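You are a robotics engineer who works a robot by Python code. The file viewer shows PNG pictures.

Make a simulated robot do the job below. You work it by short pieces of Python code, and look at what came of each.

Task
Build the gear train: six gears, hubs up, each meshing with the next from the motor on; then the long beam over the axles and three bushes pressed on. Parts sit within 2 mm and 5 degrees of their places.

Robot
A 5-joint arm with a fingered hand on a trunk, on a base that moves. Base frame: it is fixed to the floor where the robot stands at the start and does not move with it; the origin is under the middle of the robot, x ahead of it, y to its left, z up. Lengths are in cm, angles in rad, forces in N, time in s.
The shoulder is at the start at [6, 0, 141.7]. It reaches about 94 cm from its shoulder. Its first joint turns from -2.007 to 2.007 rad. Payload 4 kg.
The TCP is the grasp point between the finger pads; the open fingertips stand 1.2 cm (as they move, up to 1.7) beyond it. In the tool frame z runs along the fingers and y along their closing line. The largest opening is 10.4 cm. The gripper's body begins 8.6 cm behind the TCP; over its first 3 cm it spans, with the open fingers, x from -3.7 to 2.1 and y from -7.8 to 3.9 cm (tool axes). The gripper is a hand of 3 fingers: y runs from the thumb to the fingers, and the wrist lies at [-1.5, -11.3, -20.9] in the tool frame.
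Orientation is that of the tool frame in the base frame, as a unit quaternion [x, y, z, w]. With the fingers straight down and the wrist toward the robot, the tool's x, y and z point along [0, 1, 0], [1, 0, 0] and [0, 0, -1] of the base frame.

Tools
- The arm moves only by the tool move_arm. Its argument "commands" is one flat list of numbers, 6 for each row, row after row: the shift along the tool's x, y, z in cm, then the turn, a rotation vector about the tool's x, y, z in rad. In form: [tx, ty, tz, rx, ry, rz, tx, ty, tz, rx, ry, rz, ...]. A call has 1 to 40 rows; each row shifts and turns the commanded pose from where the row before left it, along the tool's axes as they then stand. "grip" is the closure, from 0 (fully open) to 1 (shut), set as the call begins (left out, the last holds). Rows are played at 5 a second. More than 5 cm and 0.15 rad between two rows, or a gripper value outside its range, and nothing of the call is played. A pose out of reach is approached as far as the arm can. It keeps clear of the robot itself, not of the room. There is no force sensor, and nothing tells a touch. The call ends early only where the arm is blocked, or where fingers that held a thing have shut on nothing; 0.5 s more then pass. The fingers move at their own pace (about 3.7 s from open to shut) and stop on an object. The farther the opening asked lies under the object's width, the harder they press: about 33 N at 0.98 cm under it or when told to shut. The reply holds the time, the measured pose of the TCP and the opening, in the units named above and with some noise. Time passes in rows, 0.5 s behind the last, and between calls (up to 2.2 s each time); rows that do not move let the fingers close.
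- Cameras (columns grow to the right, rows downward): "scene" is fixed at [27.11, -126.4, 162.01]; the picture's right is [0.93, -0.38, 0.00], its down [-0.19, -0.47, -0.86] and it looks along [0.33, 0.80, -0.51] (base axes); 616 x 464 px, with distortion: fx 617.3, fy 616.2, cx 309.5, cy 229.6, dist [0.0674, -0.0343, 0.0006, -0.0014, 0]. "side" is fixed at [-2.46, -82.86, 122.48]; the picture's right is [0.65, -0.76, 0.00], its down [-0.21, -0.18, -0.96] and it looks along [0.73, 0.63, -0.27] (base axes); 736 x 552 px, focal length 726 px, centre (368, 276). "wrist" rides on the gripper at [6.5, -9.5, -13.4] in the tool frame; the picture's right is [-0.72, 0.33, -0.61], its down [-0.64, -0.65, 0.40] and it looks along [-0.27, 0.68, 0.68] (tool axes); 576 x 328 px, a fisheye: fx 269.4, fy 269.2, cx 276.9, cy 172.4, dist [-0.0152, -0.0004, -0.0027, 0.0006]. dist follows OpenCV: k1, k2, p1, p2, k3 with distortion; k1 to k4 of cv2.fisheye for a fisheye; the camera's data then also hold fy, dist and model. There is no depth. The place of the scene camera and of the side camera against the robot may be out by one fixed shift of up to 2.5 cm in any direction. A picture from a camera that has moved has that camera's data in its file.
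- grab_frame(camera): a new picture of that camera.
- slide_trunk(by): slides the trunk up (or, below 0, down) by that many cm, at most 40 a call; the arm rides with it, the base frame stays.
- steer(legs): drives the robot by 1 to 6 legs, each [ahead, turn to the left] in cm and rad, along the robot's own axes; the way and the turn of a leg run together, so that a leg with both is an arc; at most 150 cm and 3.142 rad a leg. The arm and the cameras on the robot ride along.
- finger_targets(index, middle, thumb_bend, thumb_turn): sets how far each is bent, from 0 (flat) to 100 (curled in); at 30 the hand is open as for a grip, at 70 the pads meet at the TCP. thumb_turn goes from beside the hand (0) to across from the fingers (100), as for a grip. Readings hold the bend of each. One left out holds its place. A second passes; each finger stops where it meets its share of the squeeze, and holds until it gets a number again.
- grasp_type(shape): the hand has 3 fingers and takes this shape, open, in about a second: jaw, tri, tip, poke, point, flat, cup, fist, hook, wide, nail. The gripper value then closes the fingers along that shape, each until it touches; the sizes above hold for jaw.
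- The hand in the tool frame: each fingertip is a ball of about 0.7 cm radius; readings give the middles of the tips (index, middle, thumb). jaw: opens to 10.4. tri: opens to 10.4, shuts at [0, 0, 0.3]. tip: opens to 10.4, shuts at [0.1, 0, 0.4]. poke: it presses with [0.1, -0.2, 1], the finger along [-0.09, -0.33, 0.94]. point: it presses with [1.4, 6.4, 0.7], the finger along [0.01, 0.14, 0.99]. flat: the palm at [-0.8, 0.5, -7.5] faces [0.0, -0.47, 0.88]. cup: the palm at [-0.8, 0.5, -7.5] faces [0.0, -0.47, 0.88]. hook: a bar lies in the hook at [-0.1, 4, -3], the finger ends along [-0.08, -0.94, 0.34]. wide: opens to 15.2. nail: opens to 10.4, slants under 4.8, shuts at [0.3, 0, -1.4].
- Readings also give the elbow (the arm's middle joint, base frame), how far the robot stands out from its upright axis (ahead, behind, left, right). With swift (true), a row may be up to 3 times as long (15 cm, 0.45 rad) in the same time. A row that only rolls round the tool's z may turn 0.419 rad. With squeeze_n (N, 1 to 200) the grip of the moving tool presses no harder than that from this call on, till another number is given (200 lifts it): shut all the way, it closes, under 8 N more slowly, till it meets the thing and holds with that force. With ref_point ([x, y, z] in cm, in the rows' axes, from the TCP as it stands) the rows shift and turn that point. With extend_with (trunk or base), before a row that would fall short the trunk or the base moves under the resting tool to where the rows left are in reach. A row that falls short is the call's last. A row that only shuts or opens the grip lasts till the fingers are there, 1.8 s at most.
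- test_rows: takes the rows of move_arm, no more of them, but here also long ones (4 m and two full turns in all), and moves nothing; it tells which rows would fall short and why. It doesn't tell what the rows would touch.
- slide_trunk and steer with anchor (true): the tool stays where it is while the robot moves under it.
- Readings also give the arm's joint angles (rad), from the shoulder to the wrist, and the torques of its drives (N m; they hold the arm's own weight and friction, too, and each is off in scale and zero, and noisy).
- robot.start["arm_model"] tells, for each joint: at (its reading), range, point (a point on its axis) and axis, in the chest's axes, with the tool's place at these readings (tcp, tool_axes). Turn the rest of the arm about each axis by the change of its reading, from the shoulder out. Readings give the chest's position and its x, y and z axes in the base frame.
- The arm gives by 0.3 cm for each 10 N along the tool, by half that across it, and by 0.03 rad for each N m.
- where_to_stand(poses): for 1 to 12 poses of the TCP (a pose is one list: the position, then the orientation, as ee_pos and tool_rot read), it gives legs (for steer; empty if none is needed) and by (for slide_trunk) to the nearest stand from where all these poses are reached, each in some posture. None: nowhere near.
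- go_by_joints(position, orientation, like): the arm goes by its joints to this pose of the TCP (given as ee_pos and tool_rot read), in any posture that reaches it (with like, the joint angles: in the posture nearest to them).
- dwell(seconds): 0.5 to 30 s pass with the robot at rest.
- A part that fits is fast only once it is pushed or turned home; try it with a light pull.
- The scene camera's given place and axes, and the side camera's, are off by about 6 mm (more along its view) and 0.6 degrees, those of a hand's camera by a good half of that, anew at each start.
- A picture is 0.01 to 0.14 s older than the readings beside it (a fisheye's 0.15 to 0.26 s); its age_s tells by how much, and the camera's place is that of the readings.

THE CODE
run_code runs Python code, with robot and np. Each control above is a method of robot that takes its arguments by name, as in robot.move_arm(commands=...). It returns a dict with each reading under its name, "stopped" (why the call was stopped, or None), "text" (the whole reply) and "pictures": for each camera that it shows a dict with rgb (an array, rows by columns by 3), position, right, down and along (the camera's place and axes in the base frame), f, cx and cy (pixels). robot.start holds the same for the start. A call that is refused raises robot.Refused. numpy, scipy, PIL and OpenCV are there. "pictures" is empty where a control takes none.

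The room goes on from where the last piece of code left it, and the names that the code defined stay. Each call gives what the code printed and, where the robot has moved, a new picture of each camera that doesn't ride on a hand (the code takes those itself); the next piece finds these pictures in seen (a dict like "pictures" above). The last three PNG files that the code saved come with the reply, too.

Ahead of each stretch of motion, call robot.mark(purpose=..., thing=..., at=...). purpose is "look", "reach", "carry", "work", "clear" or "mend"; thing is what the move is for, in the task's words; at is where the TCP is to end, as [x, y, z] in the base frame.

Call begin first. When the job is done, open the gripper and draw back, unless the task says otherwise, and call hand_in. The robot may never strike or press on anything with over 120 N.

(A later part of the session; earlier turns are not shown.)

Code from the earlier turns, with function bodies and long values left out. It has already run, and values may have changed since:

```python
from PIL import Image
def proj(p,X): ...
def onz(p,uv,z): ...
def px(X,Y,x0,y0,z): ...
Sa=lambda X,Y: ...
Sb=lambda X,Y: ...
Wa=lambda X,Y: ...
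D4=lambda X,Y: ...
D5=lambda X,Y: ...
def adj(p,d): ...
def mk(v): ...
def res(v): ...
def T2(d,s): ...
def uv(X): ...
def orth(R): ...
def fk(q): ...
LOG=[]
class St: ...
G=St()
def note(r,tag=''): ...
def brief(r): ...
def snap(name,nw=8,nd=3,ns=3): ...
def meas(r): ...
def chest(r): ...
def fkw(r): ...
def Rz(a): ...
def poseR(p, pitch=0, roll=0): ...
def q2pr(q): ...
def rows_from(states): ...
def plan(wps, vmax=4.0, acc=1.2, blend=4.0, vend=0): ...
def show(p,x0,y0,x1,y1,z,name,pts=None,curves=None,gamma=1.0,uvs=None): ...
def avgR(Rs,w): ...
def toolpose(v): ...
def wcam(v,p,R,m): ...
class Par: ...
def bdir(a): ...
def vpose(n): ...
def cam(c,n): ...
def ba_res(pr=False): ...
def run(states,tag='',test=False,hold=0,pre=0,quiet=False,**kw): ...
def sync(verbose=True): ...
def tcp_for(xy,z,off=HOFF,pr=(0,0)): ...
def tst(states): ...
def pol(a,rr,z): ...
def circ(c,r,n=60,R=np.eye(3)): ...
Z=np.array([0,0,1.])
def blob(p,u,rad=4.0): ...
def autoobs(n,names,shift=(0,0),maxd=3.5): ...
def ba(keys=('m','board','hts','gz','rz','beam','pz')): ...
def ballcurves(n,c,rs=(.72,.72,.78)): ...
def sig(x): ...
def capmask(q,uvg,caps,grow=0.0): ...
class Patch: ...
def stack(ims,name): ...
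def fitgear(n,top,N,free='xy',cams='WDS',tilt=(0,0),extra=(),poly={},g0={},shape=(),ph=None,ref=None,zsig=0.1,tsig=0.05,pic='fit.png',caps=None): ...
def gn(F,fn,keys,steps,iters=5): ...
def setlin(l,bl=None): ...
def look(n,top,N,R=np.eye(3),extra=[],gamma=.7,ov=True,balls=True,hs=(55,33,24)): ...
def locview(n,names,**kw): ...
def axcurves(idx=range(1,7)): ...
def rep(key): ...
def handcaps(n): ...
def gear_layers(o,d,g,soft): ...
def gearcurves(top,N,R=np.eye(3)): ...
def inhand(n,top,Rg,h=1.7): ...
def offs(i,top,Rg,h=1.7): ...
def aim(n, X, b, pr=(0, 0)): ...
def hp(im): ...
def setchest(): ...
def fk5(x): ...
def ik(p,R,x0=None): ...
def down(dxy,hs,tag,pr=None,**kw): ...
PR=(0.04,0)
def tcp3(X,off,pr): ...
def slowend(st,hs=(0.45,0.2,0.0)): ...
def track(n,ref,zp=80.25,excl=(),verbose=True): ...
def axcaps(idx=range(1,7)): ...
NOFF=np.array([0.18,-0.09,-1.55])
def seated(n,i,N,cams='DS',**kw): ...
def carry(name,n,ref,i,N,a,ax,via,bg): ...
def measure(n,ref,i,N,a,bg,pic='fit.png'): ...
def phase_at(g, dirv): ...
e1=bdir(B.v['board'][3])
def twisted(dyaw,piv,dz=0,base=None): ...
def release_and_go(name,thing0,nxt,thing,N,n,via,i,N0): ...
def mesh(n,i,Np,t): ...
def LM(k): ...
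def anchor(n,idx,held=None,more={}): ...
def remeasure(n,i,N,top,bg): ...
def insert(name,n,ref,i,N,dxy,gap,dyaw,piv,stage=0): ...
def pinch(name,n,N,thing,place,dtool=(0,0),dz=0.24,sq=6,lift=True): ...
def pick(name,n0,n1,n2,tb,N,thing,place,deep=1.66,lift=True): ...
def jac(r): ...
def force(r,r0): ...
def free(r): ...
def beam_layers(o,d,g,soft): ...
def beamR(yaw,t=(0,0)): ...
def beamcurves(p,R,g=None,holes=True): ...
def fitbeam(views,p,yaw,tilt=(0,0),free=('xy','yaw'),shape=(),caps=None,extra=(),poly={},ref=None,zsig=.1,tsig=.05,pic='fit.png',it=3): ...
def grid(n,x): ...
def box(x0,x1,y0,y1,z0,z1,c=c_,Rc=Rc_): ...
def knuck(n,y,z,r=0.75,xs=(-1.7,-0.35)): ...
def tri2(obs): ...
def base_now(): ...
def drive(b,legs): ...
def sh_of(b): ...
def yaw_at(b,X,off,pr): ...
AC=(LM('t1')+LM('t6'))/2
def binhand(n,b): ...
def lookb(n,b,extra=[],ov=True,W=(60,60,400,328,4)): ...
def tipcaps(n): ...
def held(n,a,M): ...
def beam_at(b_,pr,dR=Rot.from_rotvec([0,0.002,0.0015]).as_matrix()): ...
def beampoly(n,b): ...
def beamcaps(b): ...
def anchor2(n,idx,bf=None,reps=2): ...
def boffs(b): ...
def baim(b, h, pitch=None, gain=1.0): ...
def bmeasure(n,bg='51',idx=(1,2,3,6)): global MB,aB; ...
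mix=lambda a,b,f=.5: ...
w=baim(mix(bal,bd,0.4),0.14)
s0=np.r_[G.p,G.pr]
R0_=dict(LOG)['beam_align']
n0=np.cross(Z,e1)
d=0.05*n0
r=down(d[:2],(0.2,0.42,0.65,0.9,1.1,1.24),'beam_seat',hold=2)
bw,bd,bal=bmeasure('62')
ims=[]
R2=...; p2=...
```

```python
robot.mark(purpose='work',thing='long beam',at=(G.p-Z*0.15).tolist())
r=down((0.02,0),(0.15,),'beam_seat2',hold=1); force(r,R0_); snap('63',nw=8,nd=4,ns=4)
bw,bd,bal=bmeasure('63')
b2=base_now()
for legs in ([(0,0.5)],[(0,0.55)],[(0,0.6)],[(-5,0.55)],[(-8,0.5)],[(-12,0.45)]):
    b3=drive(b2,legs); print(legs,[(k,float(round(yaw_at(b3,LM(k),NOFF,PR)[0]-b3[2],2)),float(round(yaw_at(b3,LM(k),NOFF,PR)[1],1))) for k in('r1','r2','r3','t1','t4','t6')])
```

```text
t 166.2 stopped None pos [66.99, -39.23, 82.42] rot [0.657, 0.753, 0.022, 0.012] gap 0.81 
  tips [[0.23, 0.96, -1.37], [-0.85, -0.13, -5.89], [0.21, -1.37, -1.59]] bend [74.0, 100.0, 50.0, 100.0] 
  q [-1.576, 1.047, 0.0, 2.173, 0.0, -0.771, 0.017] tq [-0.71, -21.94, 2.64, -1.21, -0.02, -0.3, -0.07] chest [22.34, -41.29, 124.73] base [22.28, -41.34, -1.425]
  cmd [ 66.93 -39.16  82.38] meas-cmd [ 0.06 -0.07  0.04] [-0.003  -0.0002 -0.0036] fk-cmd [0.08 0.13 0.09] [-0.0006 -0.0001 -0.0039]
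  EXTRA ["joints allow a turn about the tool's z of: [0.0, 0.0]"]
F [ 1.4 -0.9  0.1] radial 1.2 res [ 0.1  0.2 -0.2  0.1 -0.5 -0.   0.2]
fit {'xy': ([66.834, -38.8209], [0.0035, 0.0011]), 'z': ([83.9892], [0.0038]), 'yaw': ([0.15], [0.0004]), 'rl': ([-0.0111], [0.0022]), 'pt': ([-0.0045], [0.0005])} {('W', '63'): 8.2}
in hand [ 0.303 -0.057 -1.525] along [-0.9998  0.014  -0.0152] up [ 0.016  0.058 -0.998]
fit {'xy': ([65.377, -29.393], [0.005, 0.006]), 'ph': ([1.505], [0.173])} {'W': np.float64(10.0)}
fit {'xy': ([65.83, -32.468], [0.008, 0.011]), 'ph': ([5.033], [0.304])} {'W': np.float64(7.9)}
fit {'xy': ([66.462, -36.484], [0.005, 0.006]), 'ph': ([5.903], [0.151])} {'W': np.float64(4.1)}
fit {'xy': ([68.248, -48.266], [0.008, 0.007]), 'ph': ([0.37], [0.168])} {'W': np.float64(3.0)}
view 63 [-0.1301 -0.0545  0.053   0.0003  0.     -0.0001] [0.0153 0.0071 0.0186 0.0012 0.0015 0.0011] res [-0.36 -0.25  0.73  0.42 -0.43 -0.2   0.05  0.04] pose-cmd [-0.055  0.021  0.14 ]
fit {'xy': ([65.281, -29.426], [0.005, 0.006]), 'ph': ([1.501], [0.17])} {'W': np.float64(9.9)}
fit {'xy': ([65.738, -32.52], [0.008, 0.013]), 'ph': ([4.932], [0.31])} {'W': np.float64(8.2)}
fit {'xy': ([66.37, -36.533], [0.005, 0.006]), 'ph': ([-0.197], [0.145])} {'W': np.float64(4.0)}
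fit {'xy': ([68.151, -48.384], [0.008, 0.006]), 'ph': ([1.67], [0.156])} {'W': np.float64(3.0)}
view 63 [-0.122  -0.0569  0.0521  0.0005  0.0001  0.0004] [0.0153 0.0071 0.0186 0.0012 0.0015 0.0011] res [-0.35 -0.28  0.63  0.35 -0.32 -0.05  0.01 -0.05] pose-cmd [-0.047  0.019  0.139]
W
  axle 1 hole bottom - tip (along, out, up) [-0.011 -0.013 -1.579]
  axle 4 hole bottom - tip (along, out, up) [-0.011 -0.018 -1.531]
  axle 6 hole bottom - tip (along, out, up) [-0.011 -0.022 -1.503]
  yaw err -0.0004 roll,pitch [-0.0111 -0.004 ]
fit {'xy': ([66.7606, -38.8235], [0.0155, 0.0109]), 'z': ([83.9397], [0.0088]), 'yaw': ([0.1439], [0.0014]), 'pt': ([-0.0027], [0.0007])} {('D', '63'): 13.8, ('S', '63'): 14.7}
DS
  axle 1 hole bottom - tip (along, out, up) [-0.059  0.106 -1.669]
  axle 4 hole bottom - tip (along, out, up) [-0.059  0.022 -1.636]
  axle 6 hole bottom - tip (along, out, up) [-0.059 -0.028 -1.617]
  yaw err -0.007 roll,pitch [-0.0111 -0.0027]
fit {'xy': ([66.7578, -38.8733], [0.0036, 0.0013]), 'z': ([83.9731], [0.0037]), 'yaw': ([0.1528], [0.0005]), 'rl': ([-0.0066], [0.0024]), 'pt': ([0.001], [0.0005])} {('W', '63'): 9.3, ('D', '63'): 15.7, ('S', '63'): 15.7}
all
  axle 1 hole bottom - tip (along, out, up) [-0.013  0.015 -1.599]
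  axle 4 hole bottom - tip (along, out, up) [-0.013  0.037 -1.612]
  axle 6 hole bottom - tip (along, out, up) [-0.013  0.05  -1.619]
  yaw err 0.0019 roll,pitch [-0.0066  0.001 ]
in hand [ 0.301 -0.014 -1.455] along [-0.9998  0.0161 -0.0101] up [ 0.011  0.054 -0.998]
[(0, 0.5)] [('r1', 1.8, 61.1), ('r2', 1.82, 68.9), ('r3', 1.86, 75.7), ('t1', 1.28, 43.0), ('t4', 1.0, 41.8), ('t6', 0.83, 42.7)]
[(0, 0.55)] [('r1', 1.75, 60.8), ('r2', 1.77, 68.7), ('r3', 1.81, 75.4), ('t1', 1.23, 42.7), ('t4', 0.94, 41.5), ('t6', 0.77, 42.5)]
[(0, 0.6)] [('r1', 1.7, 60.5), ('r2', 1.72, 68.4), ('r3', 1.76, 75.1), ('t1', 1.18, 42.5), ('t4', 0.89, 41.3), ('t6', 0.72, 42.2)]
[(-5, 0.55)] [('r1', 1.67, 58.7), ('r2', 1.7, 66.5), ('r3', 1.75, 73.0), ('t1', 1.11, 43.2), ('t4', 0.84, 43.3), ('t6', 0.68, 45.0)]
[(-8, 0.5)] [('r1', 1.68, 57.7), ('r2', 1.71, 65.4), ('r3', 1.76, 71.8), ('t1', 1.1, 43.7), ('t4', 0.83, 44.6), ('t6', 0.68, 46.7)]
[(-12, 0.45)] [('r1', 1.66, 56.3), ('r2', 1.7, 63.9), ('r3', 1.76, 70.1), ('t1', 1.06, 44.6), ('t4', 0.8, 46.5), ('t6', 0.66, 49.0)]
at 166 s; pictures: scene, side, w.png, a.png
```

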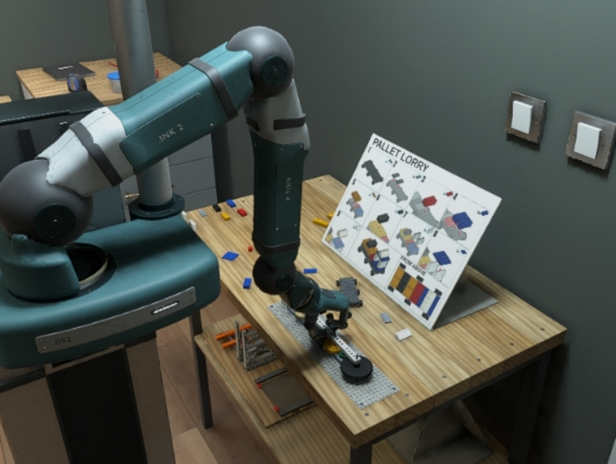

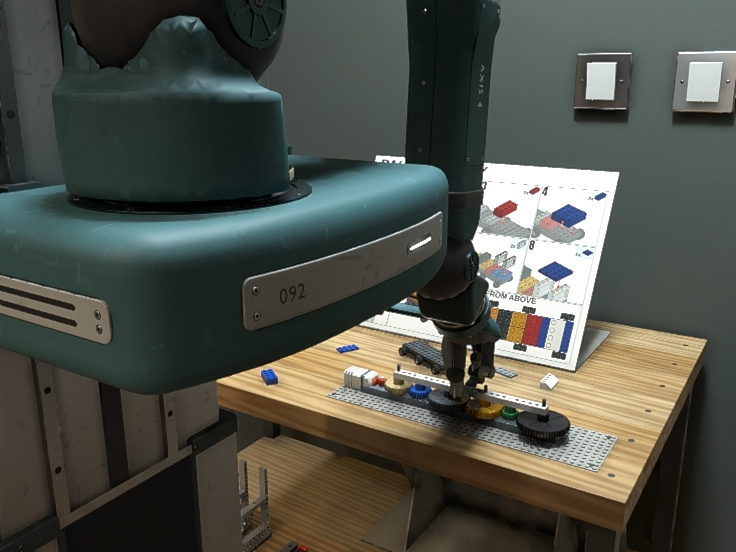

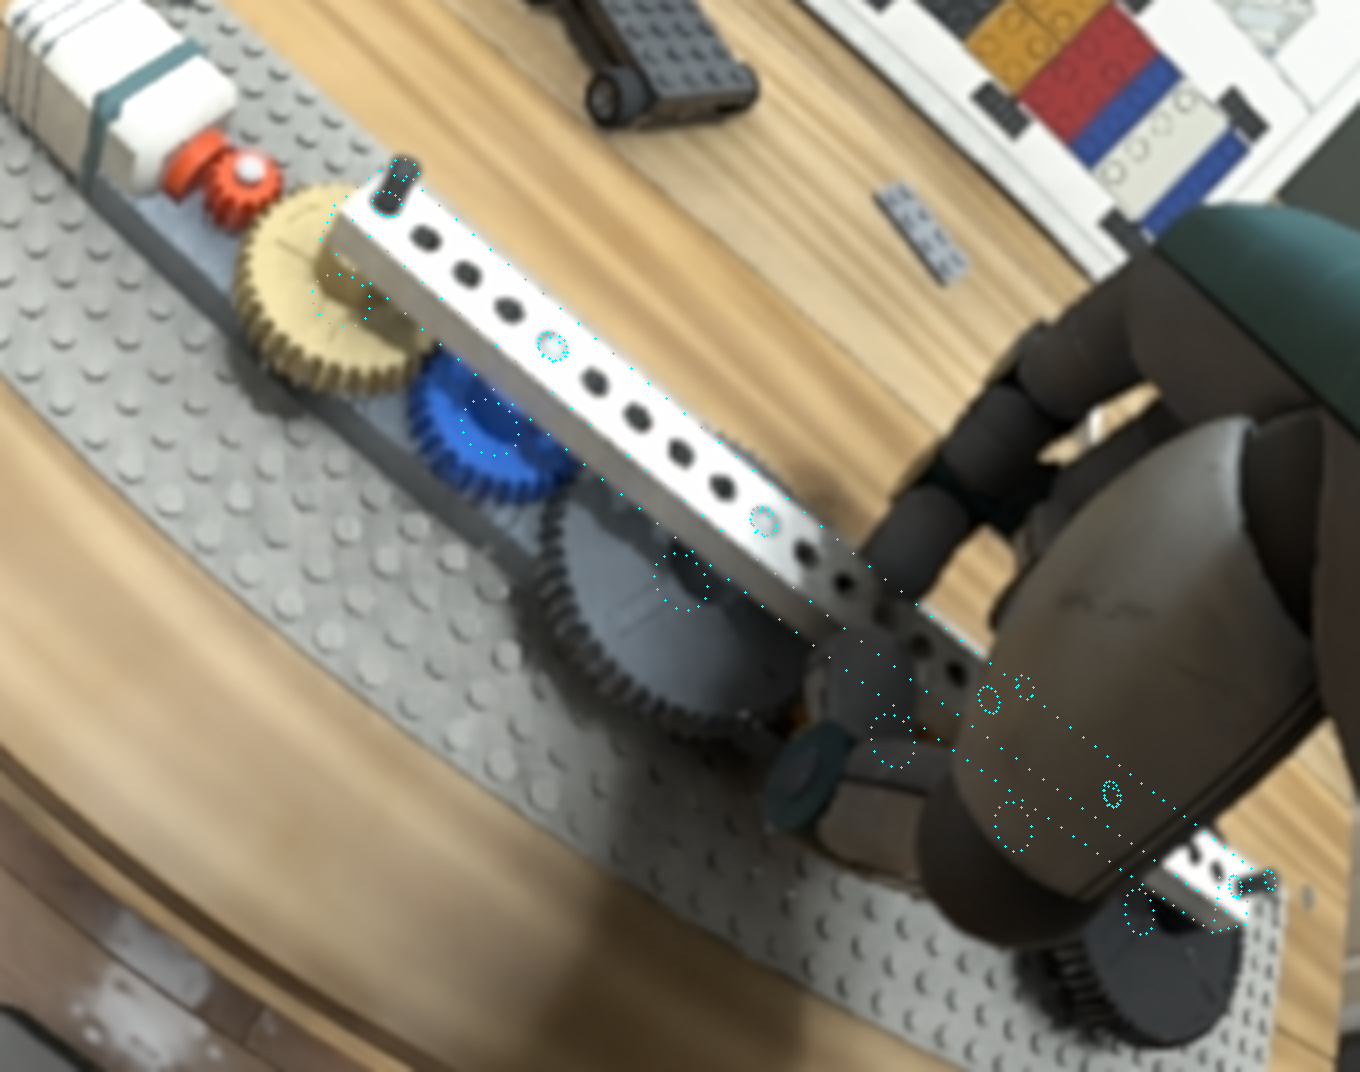

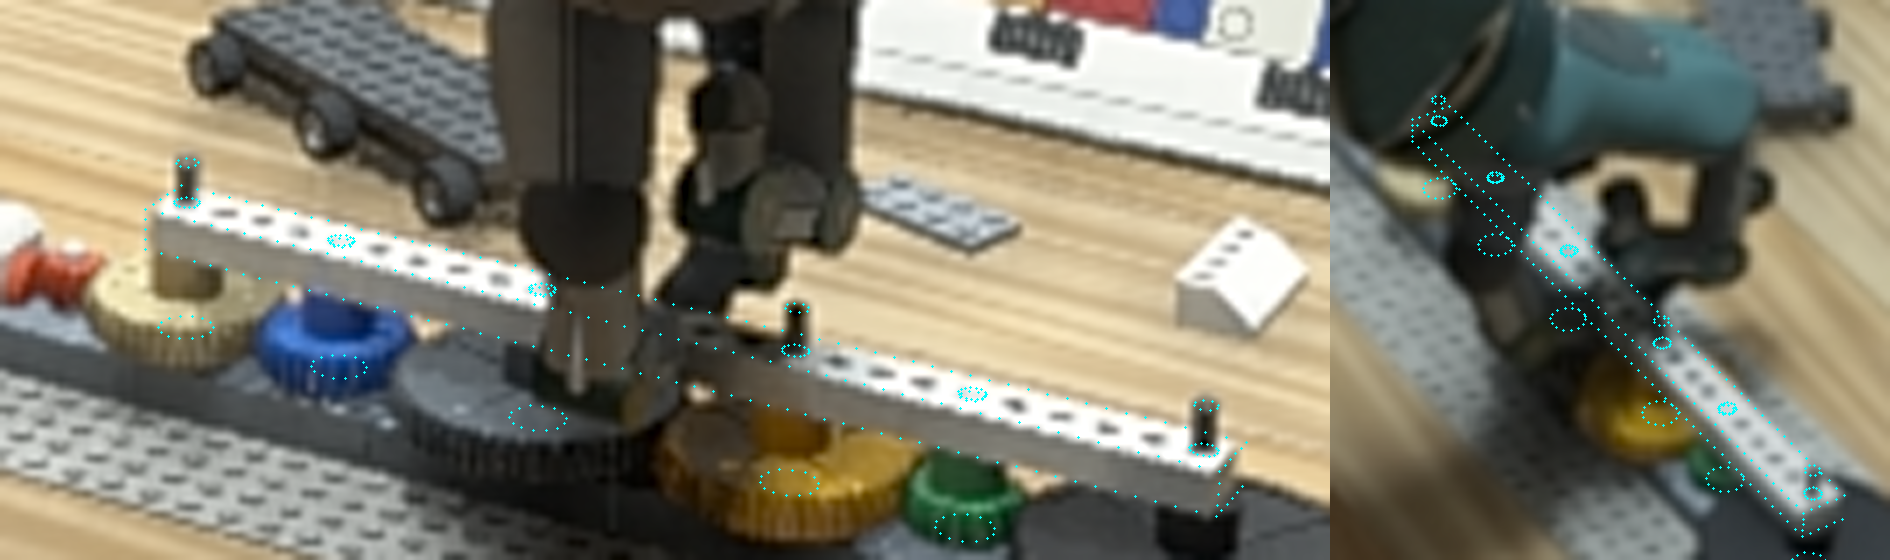

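```python
b3=drive(b2,[(-8,0.5)]); u=proj(cam('D','50'),np.vstack(box(-15,15.5,-15,15,-16.5,-9,np.r_[b3[:2],124.7],Rz(b3[2])))); u=u[u[:,1]>320]; print(b3,'chest px',u[:,0].max() if len(u) else None)
robot.mark(purpose='clear',thing='long beam',at=[float(G.p[0]),float(G.p[1]),87.0])
run([np.r_[G.p,G.pr]],'beam_open',grip=0.72,squeeze_n=200,quiet=True)
run(plan([np.r_[G.p[:2],87,PR]],acc=0.8,vmax=2),'beam_up')
robot.mark(purpose='reach',thing='bush',at=[63.7,1.8,79.4])
r=note(robot.steer(legs=[[-8.0,0.5]]),'steer_bush'); brief(r)
G.log0=len(LOG)-1; setchest(); sync(); snap('64',nw=4,nd=8,ns=8)
bs=fitbeam([('D','64'),('S','64')],AC*[1,1,0]+Z*84.0,0.1509,free=('xy','z','yaw','pt'),caps=[(LM('t%d'%i),LM('t%d'%i)-Z*.8,0.25) for i in (1,4,6)],zsig=.3,tsig=.2,pic=None); boffs(bs)
show(cam('D','64'),335,350,585,450,6,'a.png'); show(cam('W','64'),0,0,576,328,3,'w.png',pts={k:LM(k) for k in('r1','r2','r3')})
```

```text
[ 19.22768375 -34.03513218  -0.925     ] chest px 213.88902685784404
  cmd [ 66.93 -39.16  82.38] meas-cmd [ 0.07 -0.06  0.  ] [-0.003  -0.0002 -0.0036] fk-cmd [0.04 0.12 0.02] [-0.0005 -0.0002 -0.0038]
  EXTRA ["joints allow a turn about the tool's z of: [0.0, 0.0]"]
t 168.6 stopped None pos [66.96, -39.12, 86.89] rot [0.654, 0.756, 0.019, 0.012] gap 2.96 
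  tips [[0.21, 2.2, -1.31], [-0.97, -0.31, -4.75], [0.23, -2.29, -1.51]] bend [70.0, 93.0, 50.0, 100.0] 
  q [-1.578, 0.897, 0.0, 2.253, 0.0, -0.698, 0.009] tq [-0.37, -21.57, 2.51, -2.4, 0.0, -0.44, -0.1] chest [22.34, -41.29, 124.73] base [22.28, -41.34, -1.425]
  cmd [ 66.93 -39.16  87.  ] meas-cmd [ 0.03  0.04 -0.11] [-0.0045  0.0066  0.0033] fk-cmd [0.09 0.18 0.1 ] [-0.0036  0.0057  0.0033]
  EXTRA ["joints allow a turn about the tool's z of: [0.0, 0.0]"]
t 170.5 stopped None pos [57.31, -10.85, 87.03] rot [0.44, 0.898, 0.017, 0.008] gap 2.96 
  tips [[0.21, 2.2, -1.31], [-0.97, -0.31, -4.75], [0.23, -2.29, -1.51]] bend [70.0, 93.0, 50.0, 100.0] 
  q [-1.578, 0.897, 0.0, 2.25, 0.0, -0.691, 0.002] tq [-0.88, -21.82, 2.54, -2.15, -0.06, -0.59, -0.07] chest [19.45, -34.69, 124.72] base [19.47, -34.47, -0.914]
sync [ 57.31  -10.828  87.037] change [-9.616 28.334  0.037] [ 0.0012  0.0212 -0.5108] pr [0.039  0.0035] infeasible [-0.     -0.0013  0.0009] rms 0.049
fit {'xy': ([66.7269, -38.8509], [0.0091, 0.0075]), 'z': ([83.9612], [0.0057]), 'yaw': ([0.1477], [0.0012]), 'pt': ([-0.0009], [0.0007])} {('D', '64'): 13.1, ('S', '64'): 9.5}
  axle 1 hole bottom - tip (along, out, up) [-0.038  0.042 -1.63 ]
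  axle 4 hole bottom - tip (along, out, up) [-0.038  0.003 -1.619]
  axle 6 hole bottom - tip (along, out, up) [-0.038 -0.021 -1.613]
  yaw err -0.0032 roll,pitch [ 0.     -0.0009]
at 170 s; pictures: scene, side, a.png, w.png
```

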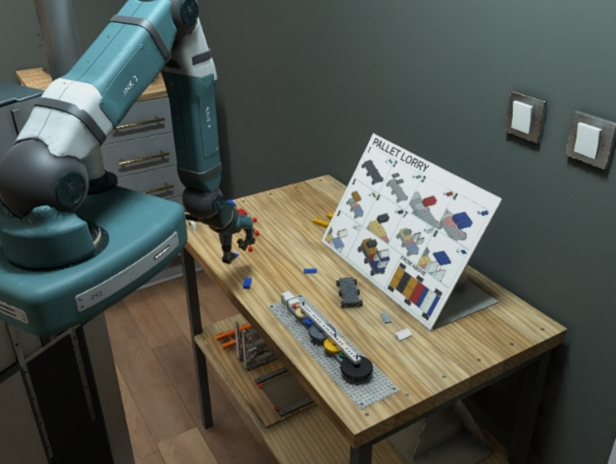

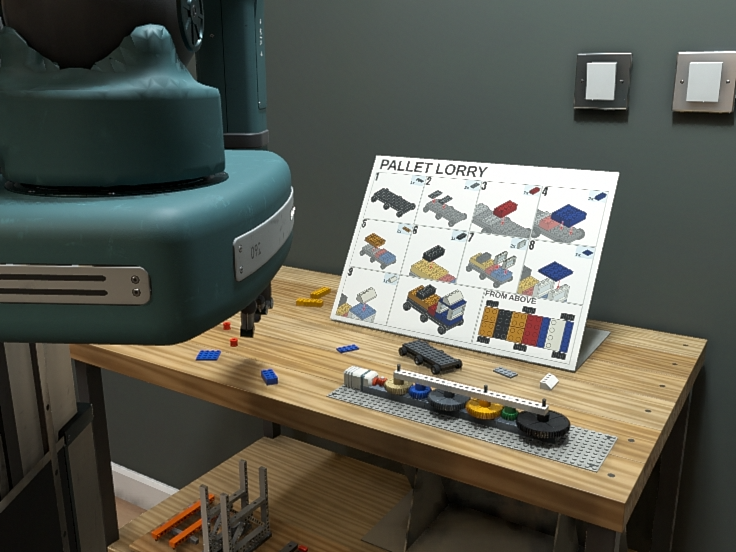

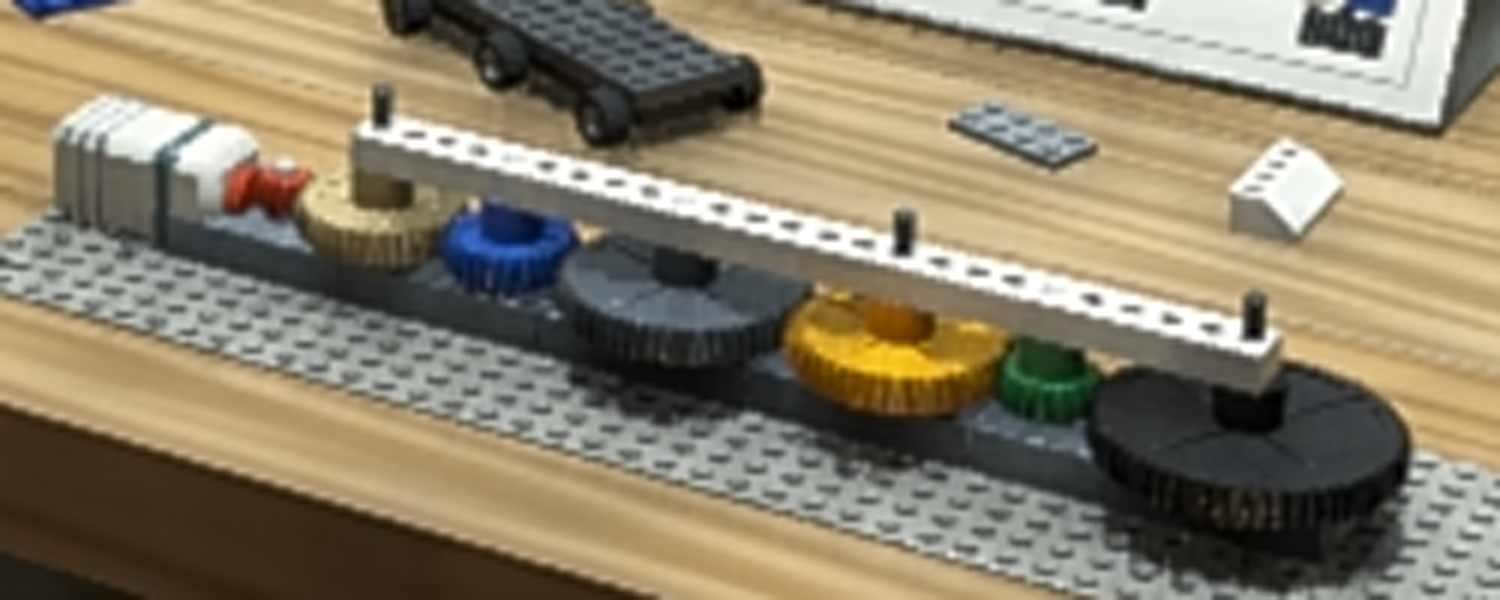

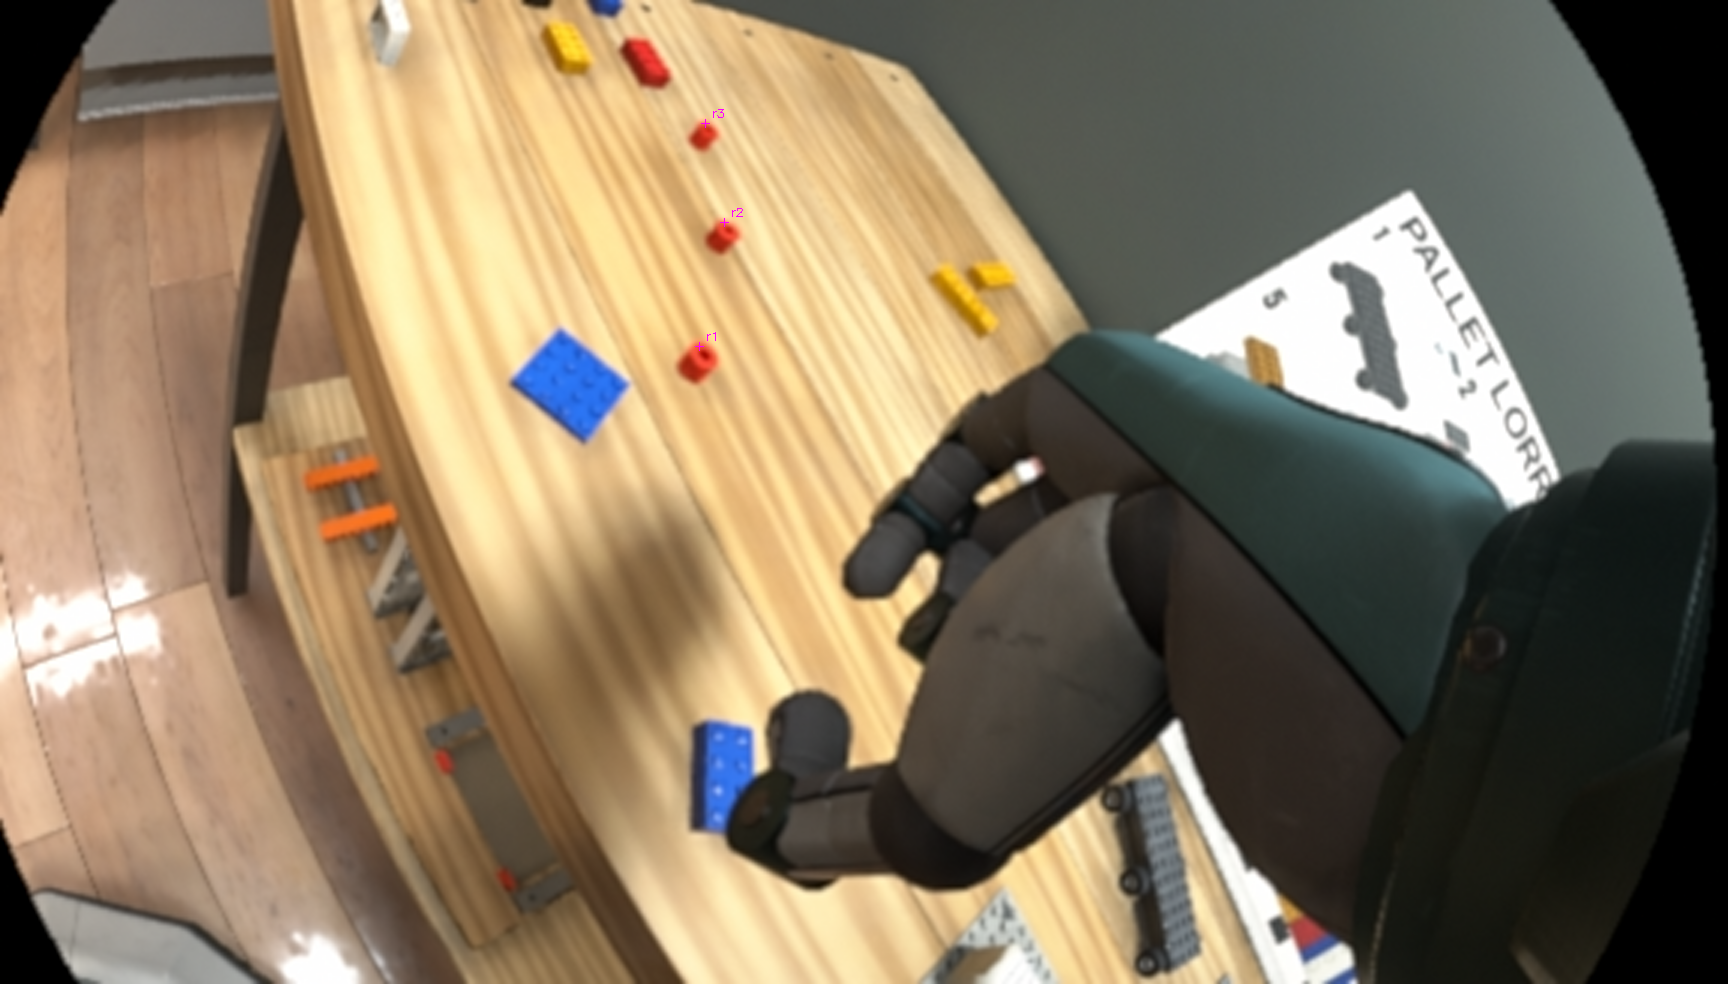

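```python
RG=dict(hh=1.,rh=.6); ROFF=np.array([0.25,-0.1,-1.65])
cr=onz(cam('W','52'),np.array([px(x,y,0,0,3) for x,y in[(330,571),(439,587),(437,702),(320,688)]]),80.3)
g=tcp3(LM('r1'),ROFF,PR); Rg=poseR(g[:3],*PR); loc=(cr-g[:3])@Rg; print(g,loc.round(2))
edge=np.vstack([np.linspace(loc[i],loc[(i+1)%4],20) for i in range(4)]); dd=np.hypot(np.maximum(abs(edge[:,0]-0.2)-1.0,0),np.maximum(abs(edge[:,1]+3)-2.5,0)).min(); print('clearance',dd)
assert dd>0.4
def bush_hover(key,n,via,pre=[]):
    g=tcp3(LM(key),ROFF,PR); robot.mark(purpose='reach',thing='bush',at=g[:3].tolist())
    st=plan(pre+[np.r_[x,PR] for x in via]+[np.r_[g[:2],84.2,PR],g+[0,0,2.2,0,0]],blend=2.5,acc=1.0,vmax=4); st=np.vstack([st,st[-1]-[0,0,0.35,0,0]])
    run(st,key+'_hover',hold=3); snap(n,nw=10,nd=1,ns=1)
    tb=fitgear(n,LM(key),0,free='xy',cams='W',g0=RG)[0]; inhand(n,tb,np.eye(3),1.0); print(tb-LM(key)); show(cam('W',n),120,100,380,328,5,'w.png'); return tb
tb=bush_hover('r1','65',[]); setchest()
```

```text
[63.84239451  1.77600206 79.48087908  0.04        0.        ] [[ 4.82 -2.8  -0.93]
 [ 1.66 -2.88 -0.93]
 [ 1.78 -6.13 -1.07]
 [ 4.98 -5.99 -1.06]]
clearance 0.4581169513485748
t 173.0 stopped None pos [63.95, 1.76, 81.39] rot [0.394, 0.919, 0.017, 0.006] gap 2.96 
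  tips [[0.21, 2.2, -1.31], [-0.97, -0.31, -4.75], [0.23, -2.29, -1.51]] bend [70.0, 93.0, 50.0, 100.0] 
  q [-1.681, 1.157, 0.0, 1.707, 0.0, -0.407, 0.002] tq [-0.33, -28.37, 2.65, -4.23, -0.06, -0.53, -0.12] chest [19.43, -34.59, 124.73] base [19.48, -34.47, -0.914]
  cmd [63.84  1.78 81.33] meas-cmd [ 0.11 -0.02  0.06] [0.004  0.0022 0.0045] fk-cmd [0.13 0.06 0.07] [0.0015 0.0012 0.0041]
  EXTRA ["joints allow a turn about the tool's z of: [0.0, 0.0]"]
fit {'xy': ([63.559, 1.744], [0.007, 0.007])} {'W': np.float64(2.9)}
in hand: top [ 0.244 -0.354  0.278] axis [ 0.002  0.038 -0.999] bottom [ 0.242 -0.392  1.277]
[ 0.00901582 -0.097804    0.        ]
at 173 s; pictures: scene, side, fit.png, w.png
```

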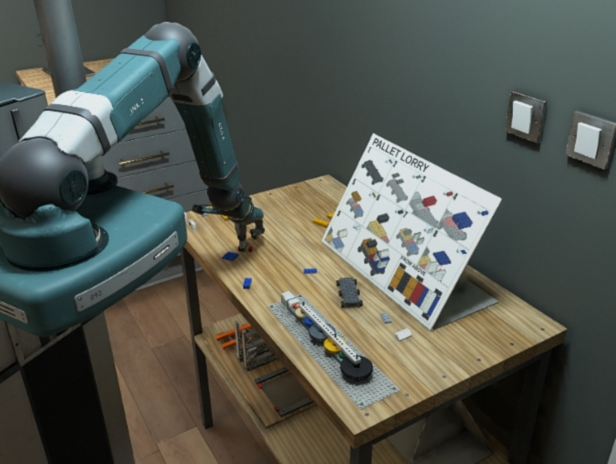

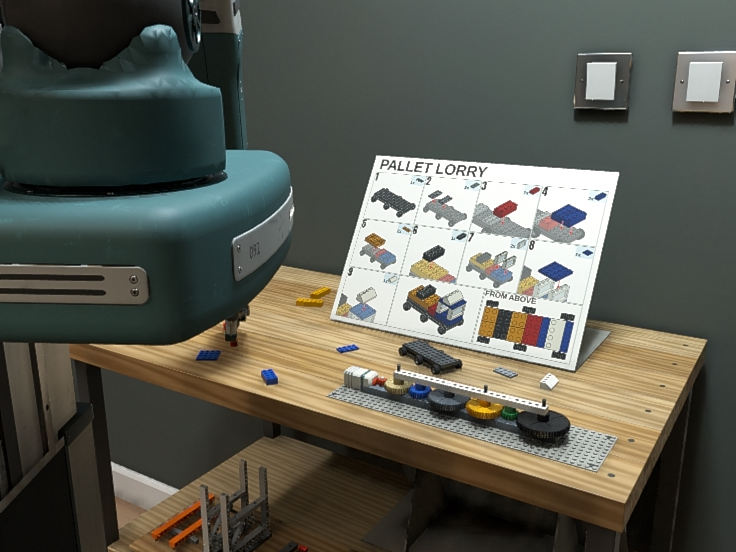

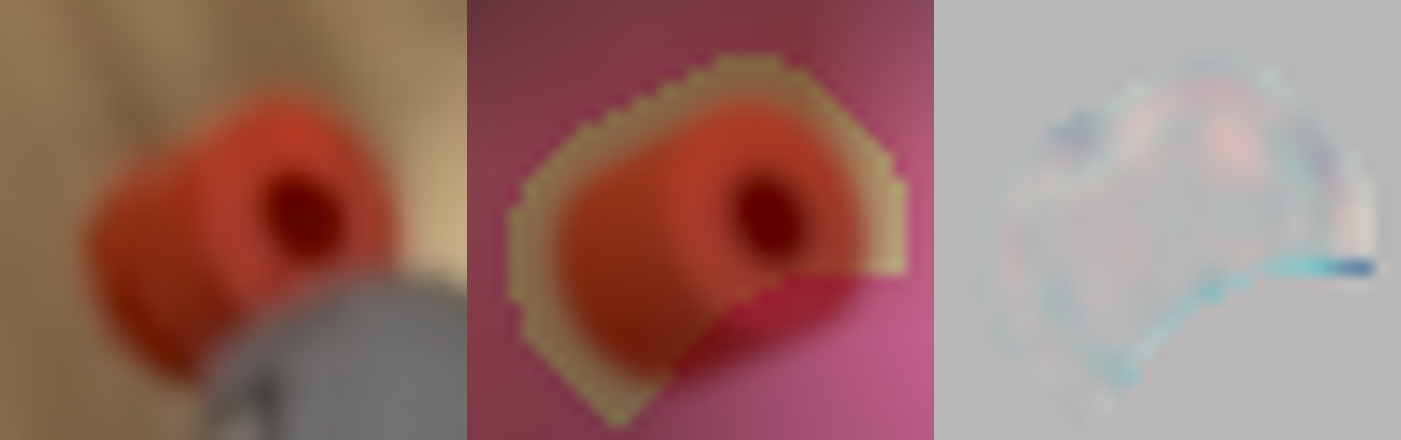

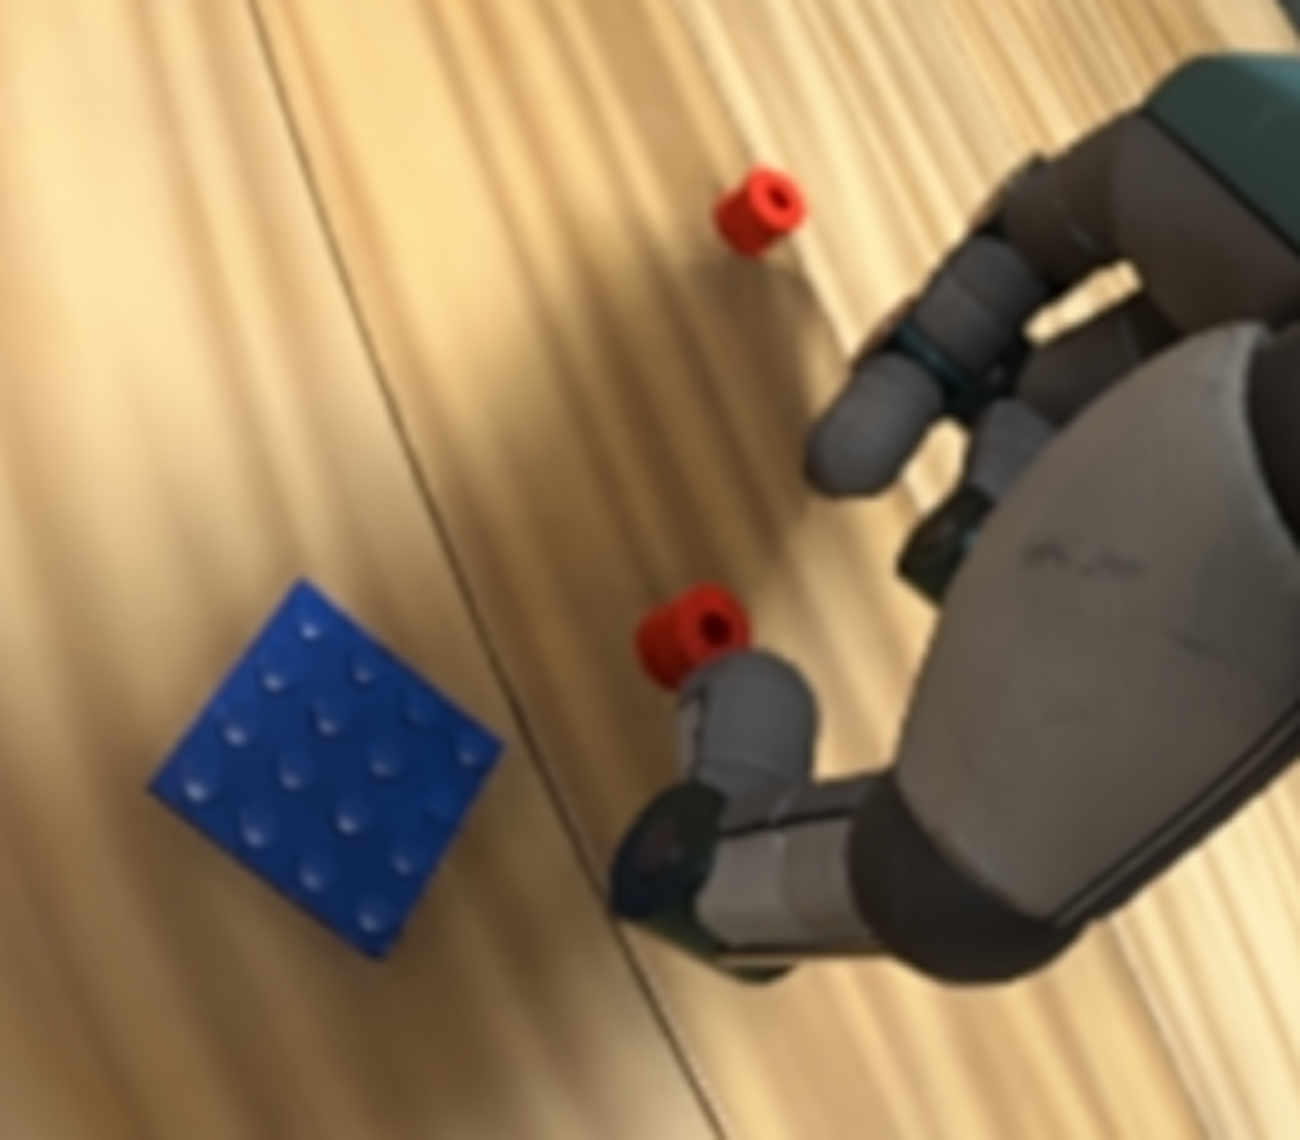

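```python
def bush_down(key,n0,n1,tb):
    off=np.array([0.26,-0.11,-1.36]); w=aim(n0,tb,off,PR); w0=tcp3(tb,off,PR); w=(3*w+w0)/4
    run(plan([w],acc=0.5,vmax=0.8),key+'_down',grip=0.81,hold=3); snap(n1,nd=1,ns=1)
    t=fitgear(n1,tb,0,free='xy',cams='W',g0=RG,pic=None); return inhand(n1,*t[:2],1.0)[0]
def bcurves(top,R=np.eye(3)): return [top+circ(np.array([0,0,z]),r)@R.T for z,r in((0,.6),(0,.24),(-1,.6))]
def bush_pinch(key,n,a,i):
    assert np.linalg.norm(a[:2]-[0.26,-0.11])<0.28
    d=G.R@np.r_[0.8*(a[:2]-[0.26,-0.11]),0]; dz=float(np.clip(a[2]+1.58,0.1,0.35))
    r=down(d[:2],(dz*.7,dz),key+'_close',grip=1.0,squeeze_n=6,hold=7)
    assert 0.4<r['finger_gap']<1.2
    robot.mark(purpose='carry',thing='bush',at=(LM('t%d'%i)-Z*1.35).tolist())
    r=down((0,0),(-0.4,-1.0,-1.5),key+'_lift',hold=1)
    snap(n,nd=1,ns=1); p,R=vpose(n); top=p+R@[0.26,-0.11,-1.55]
    t=fitgear(n,top,0,free='xyt',cams='W',g0=RG,tsig=.1); a=inhand(n,*t[:2],1.0); look(n,t[0],0,extra=bcurves(*t[:2]),hs=(40,22,16)); return a
a=bush_down('r1','65','66',tb)
a,ax=bush_pinch('r1','67',a,6)
```

```text
t 174.5 stopped None pos [63.97, 1.8, 79.8] rot [0.394, 0.919, 0.017, 0.007] gap 2.02 
  tips [[0.3, 1.73, -1.4], [-0.87, -0.39, -4.69], [0.31, -1.8, -1.52]] bend [72.0, 93.0, 50.0, 100.0] 
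  q [-1.679, 1.199, 0.0, 1.681, 0.0, -0.422, 0.002] tq [-0.12, -27.91, 2.47, -4.29, -0.04, -0.53, -0.09] chest [19.43, -34.6, 124.73] base [19.48, -34.47, -0.914]
  cmd [63.75  1.65 79.71] meas-cmd [0.22 0.15 0.09] [0.0032 0.0004 0.0032] fk-cmd [ 0.2  -0.01  0.1 ] [0.0025 0.0011 0.0048]
  EXTRA ["joints allow a turn about the tool's z of: [0.0, 0.0]"]
fit {'xy': ([63.552, 1.776], [0.006, 0.006])} {'W': np.float64(2.2)}
in hand: top [ 0.317 -0.19  -1.305] axis [ 0.001  0.038 -0.999] bottom [ 0.316 -0.228 -0.305]
t 176.8 stopped None pos [63.74, 1.65, 79.45] rot [0.394, 0.919, 0.017, 0.006] gap 0.77 
  tips [[0.29, 1.04, -1.42], [-0.95, -0.29, -5.6], [0.29, -1.25, -1.49]] bend [75.0, 99.0, 50.0, 100.0] 
  q [-1.682, 1.204, 0.0, 1.679, 0.0, -0.426, 0.003] tq [-0.28, -27.36, 2.58, -4.12, 0.0, -0.54, -0.12] chest [19.43, -34.6, 124.73] base [19.48, -34.47, -0.914]
  cmd [63.68  1.64 79.43] meas-cmd [0.06 0.01 0.02] [0.004  0.0022 0.004 ] fk-cmd [0.12 0.1  0.19] [0.0014 0.0018 0.0034]
  EXTRA ["joints allow a turn about the tool's z of: [0.0, 0.0]"]
t 177.8 stopped None pos [63.61, 1.64, 80.99] rot [0.394, 0.919, 0.017, 0.006] gap 0.78 
  tips [[0.29, 1.04, -1.42], [-0.89, -0.42, -5.47], [0.29, -1.25, -1.49]] bend [74.0, 98.0, 50.0, 100.0] 
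  q [-1.682, 1.164, 0.0, 1.712, 0.0, -0.417, 0.003] tq [-0.23, -27.74, 2.43, -4.46, -0.07, -0.45, -0.13] chest [19.42, -34.6, 124.73] base [19.48, -34.47, -0.914]
  cmd [63.68  1.64 80.93] meas-cmd [-0.07  0.    0.06] [0.004  0.0022 0.004 ] fk-cmd [-0.01 -0.02  0.07] [0.0034 0.0018 0.0034]
  EXTRA ["joints allow a turn about the tool's z of: [0.0, 0.0]"]
fit {'xy': ([63.305, 1.677], [0.025, 0.024]), 't': ([0.001, -0.018], [0.051, 0.044])} {'W': np.float64(3.9)}
in hand: top [ 0.277 -0.17  -1.552] axis [ 0.015  0.024 -1.   ] bottom [ 0.262 -0.194 -0.553]
W crop 236 177 11; D crop 210 311 15; S crop 233 228 15;
at 178 s; pictures: scene, side, fit.png, look.png
```

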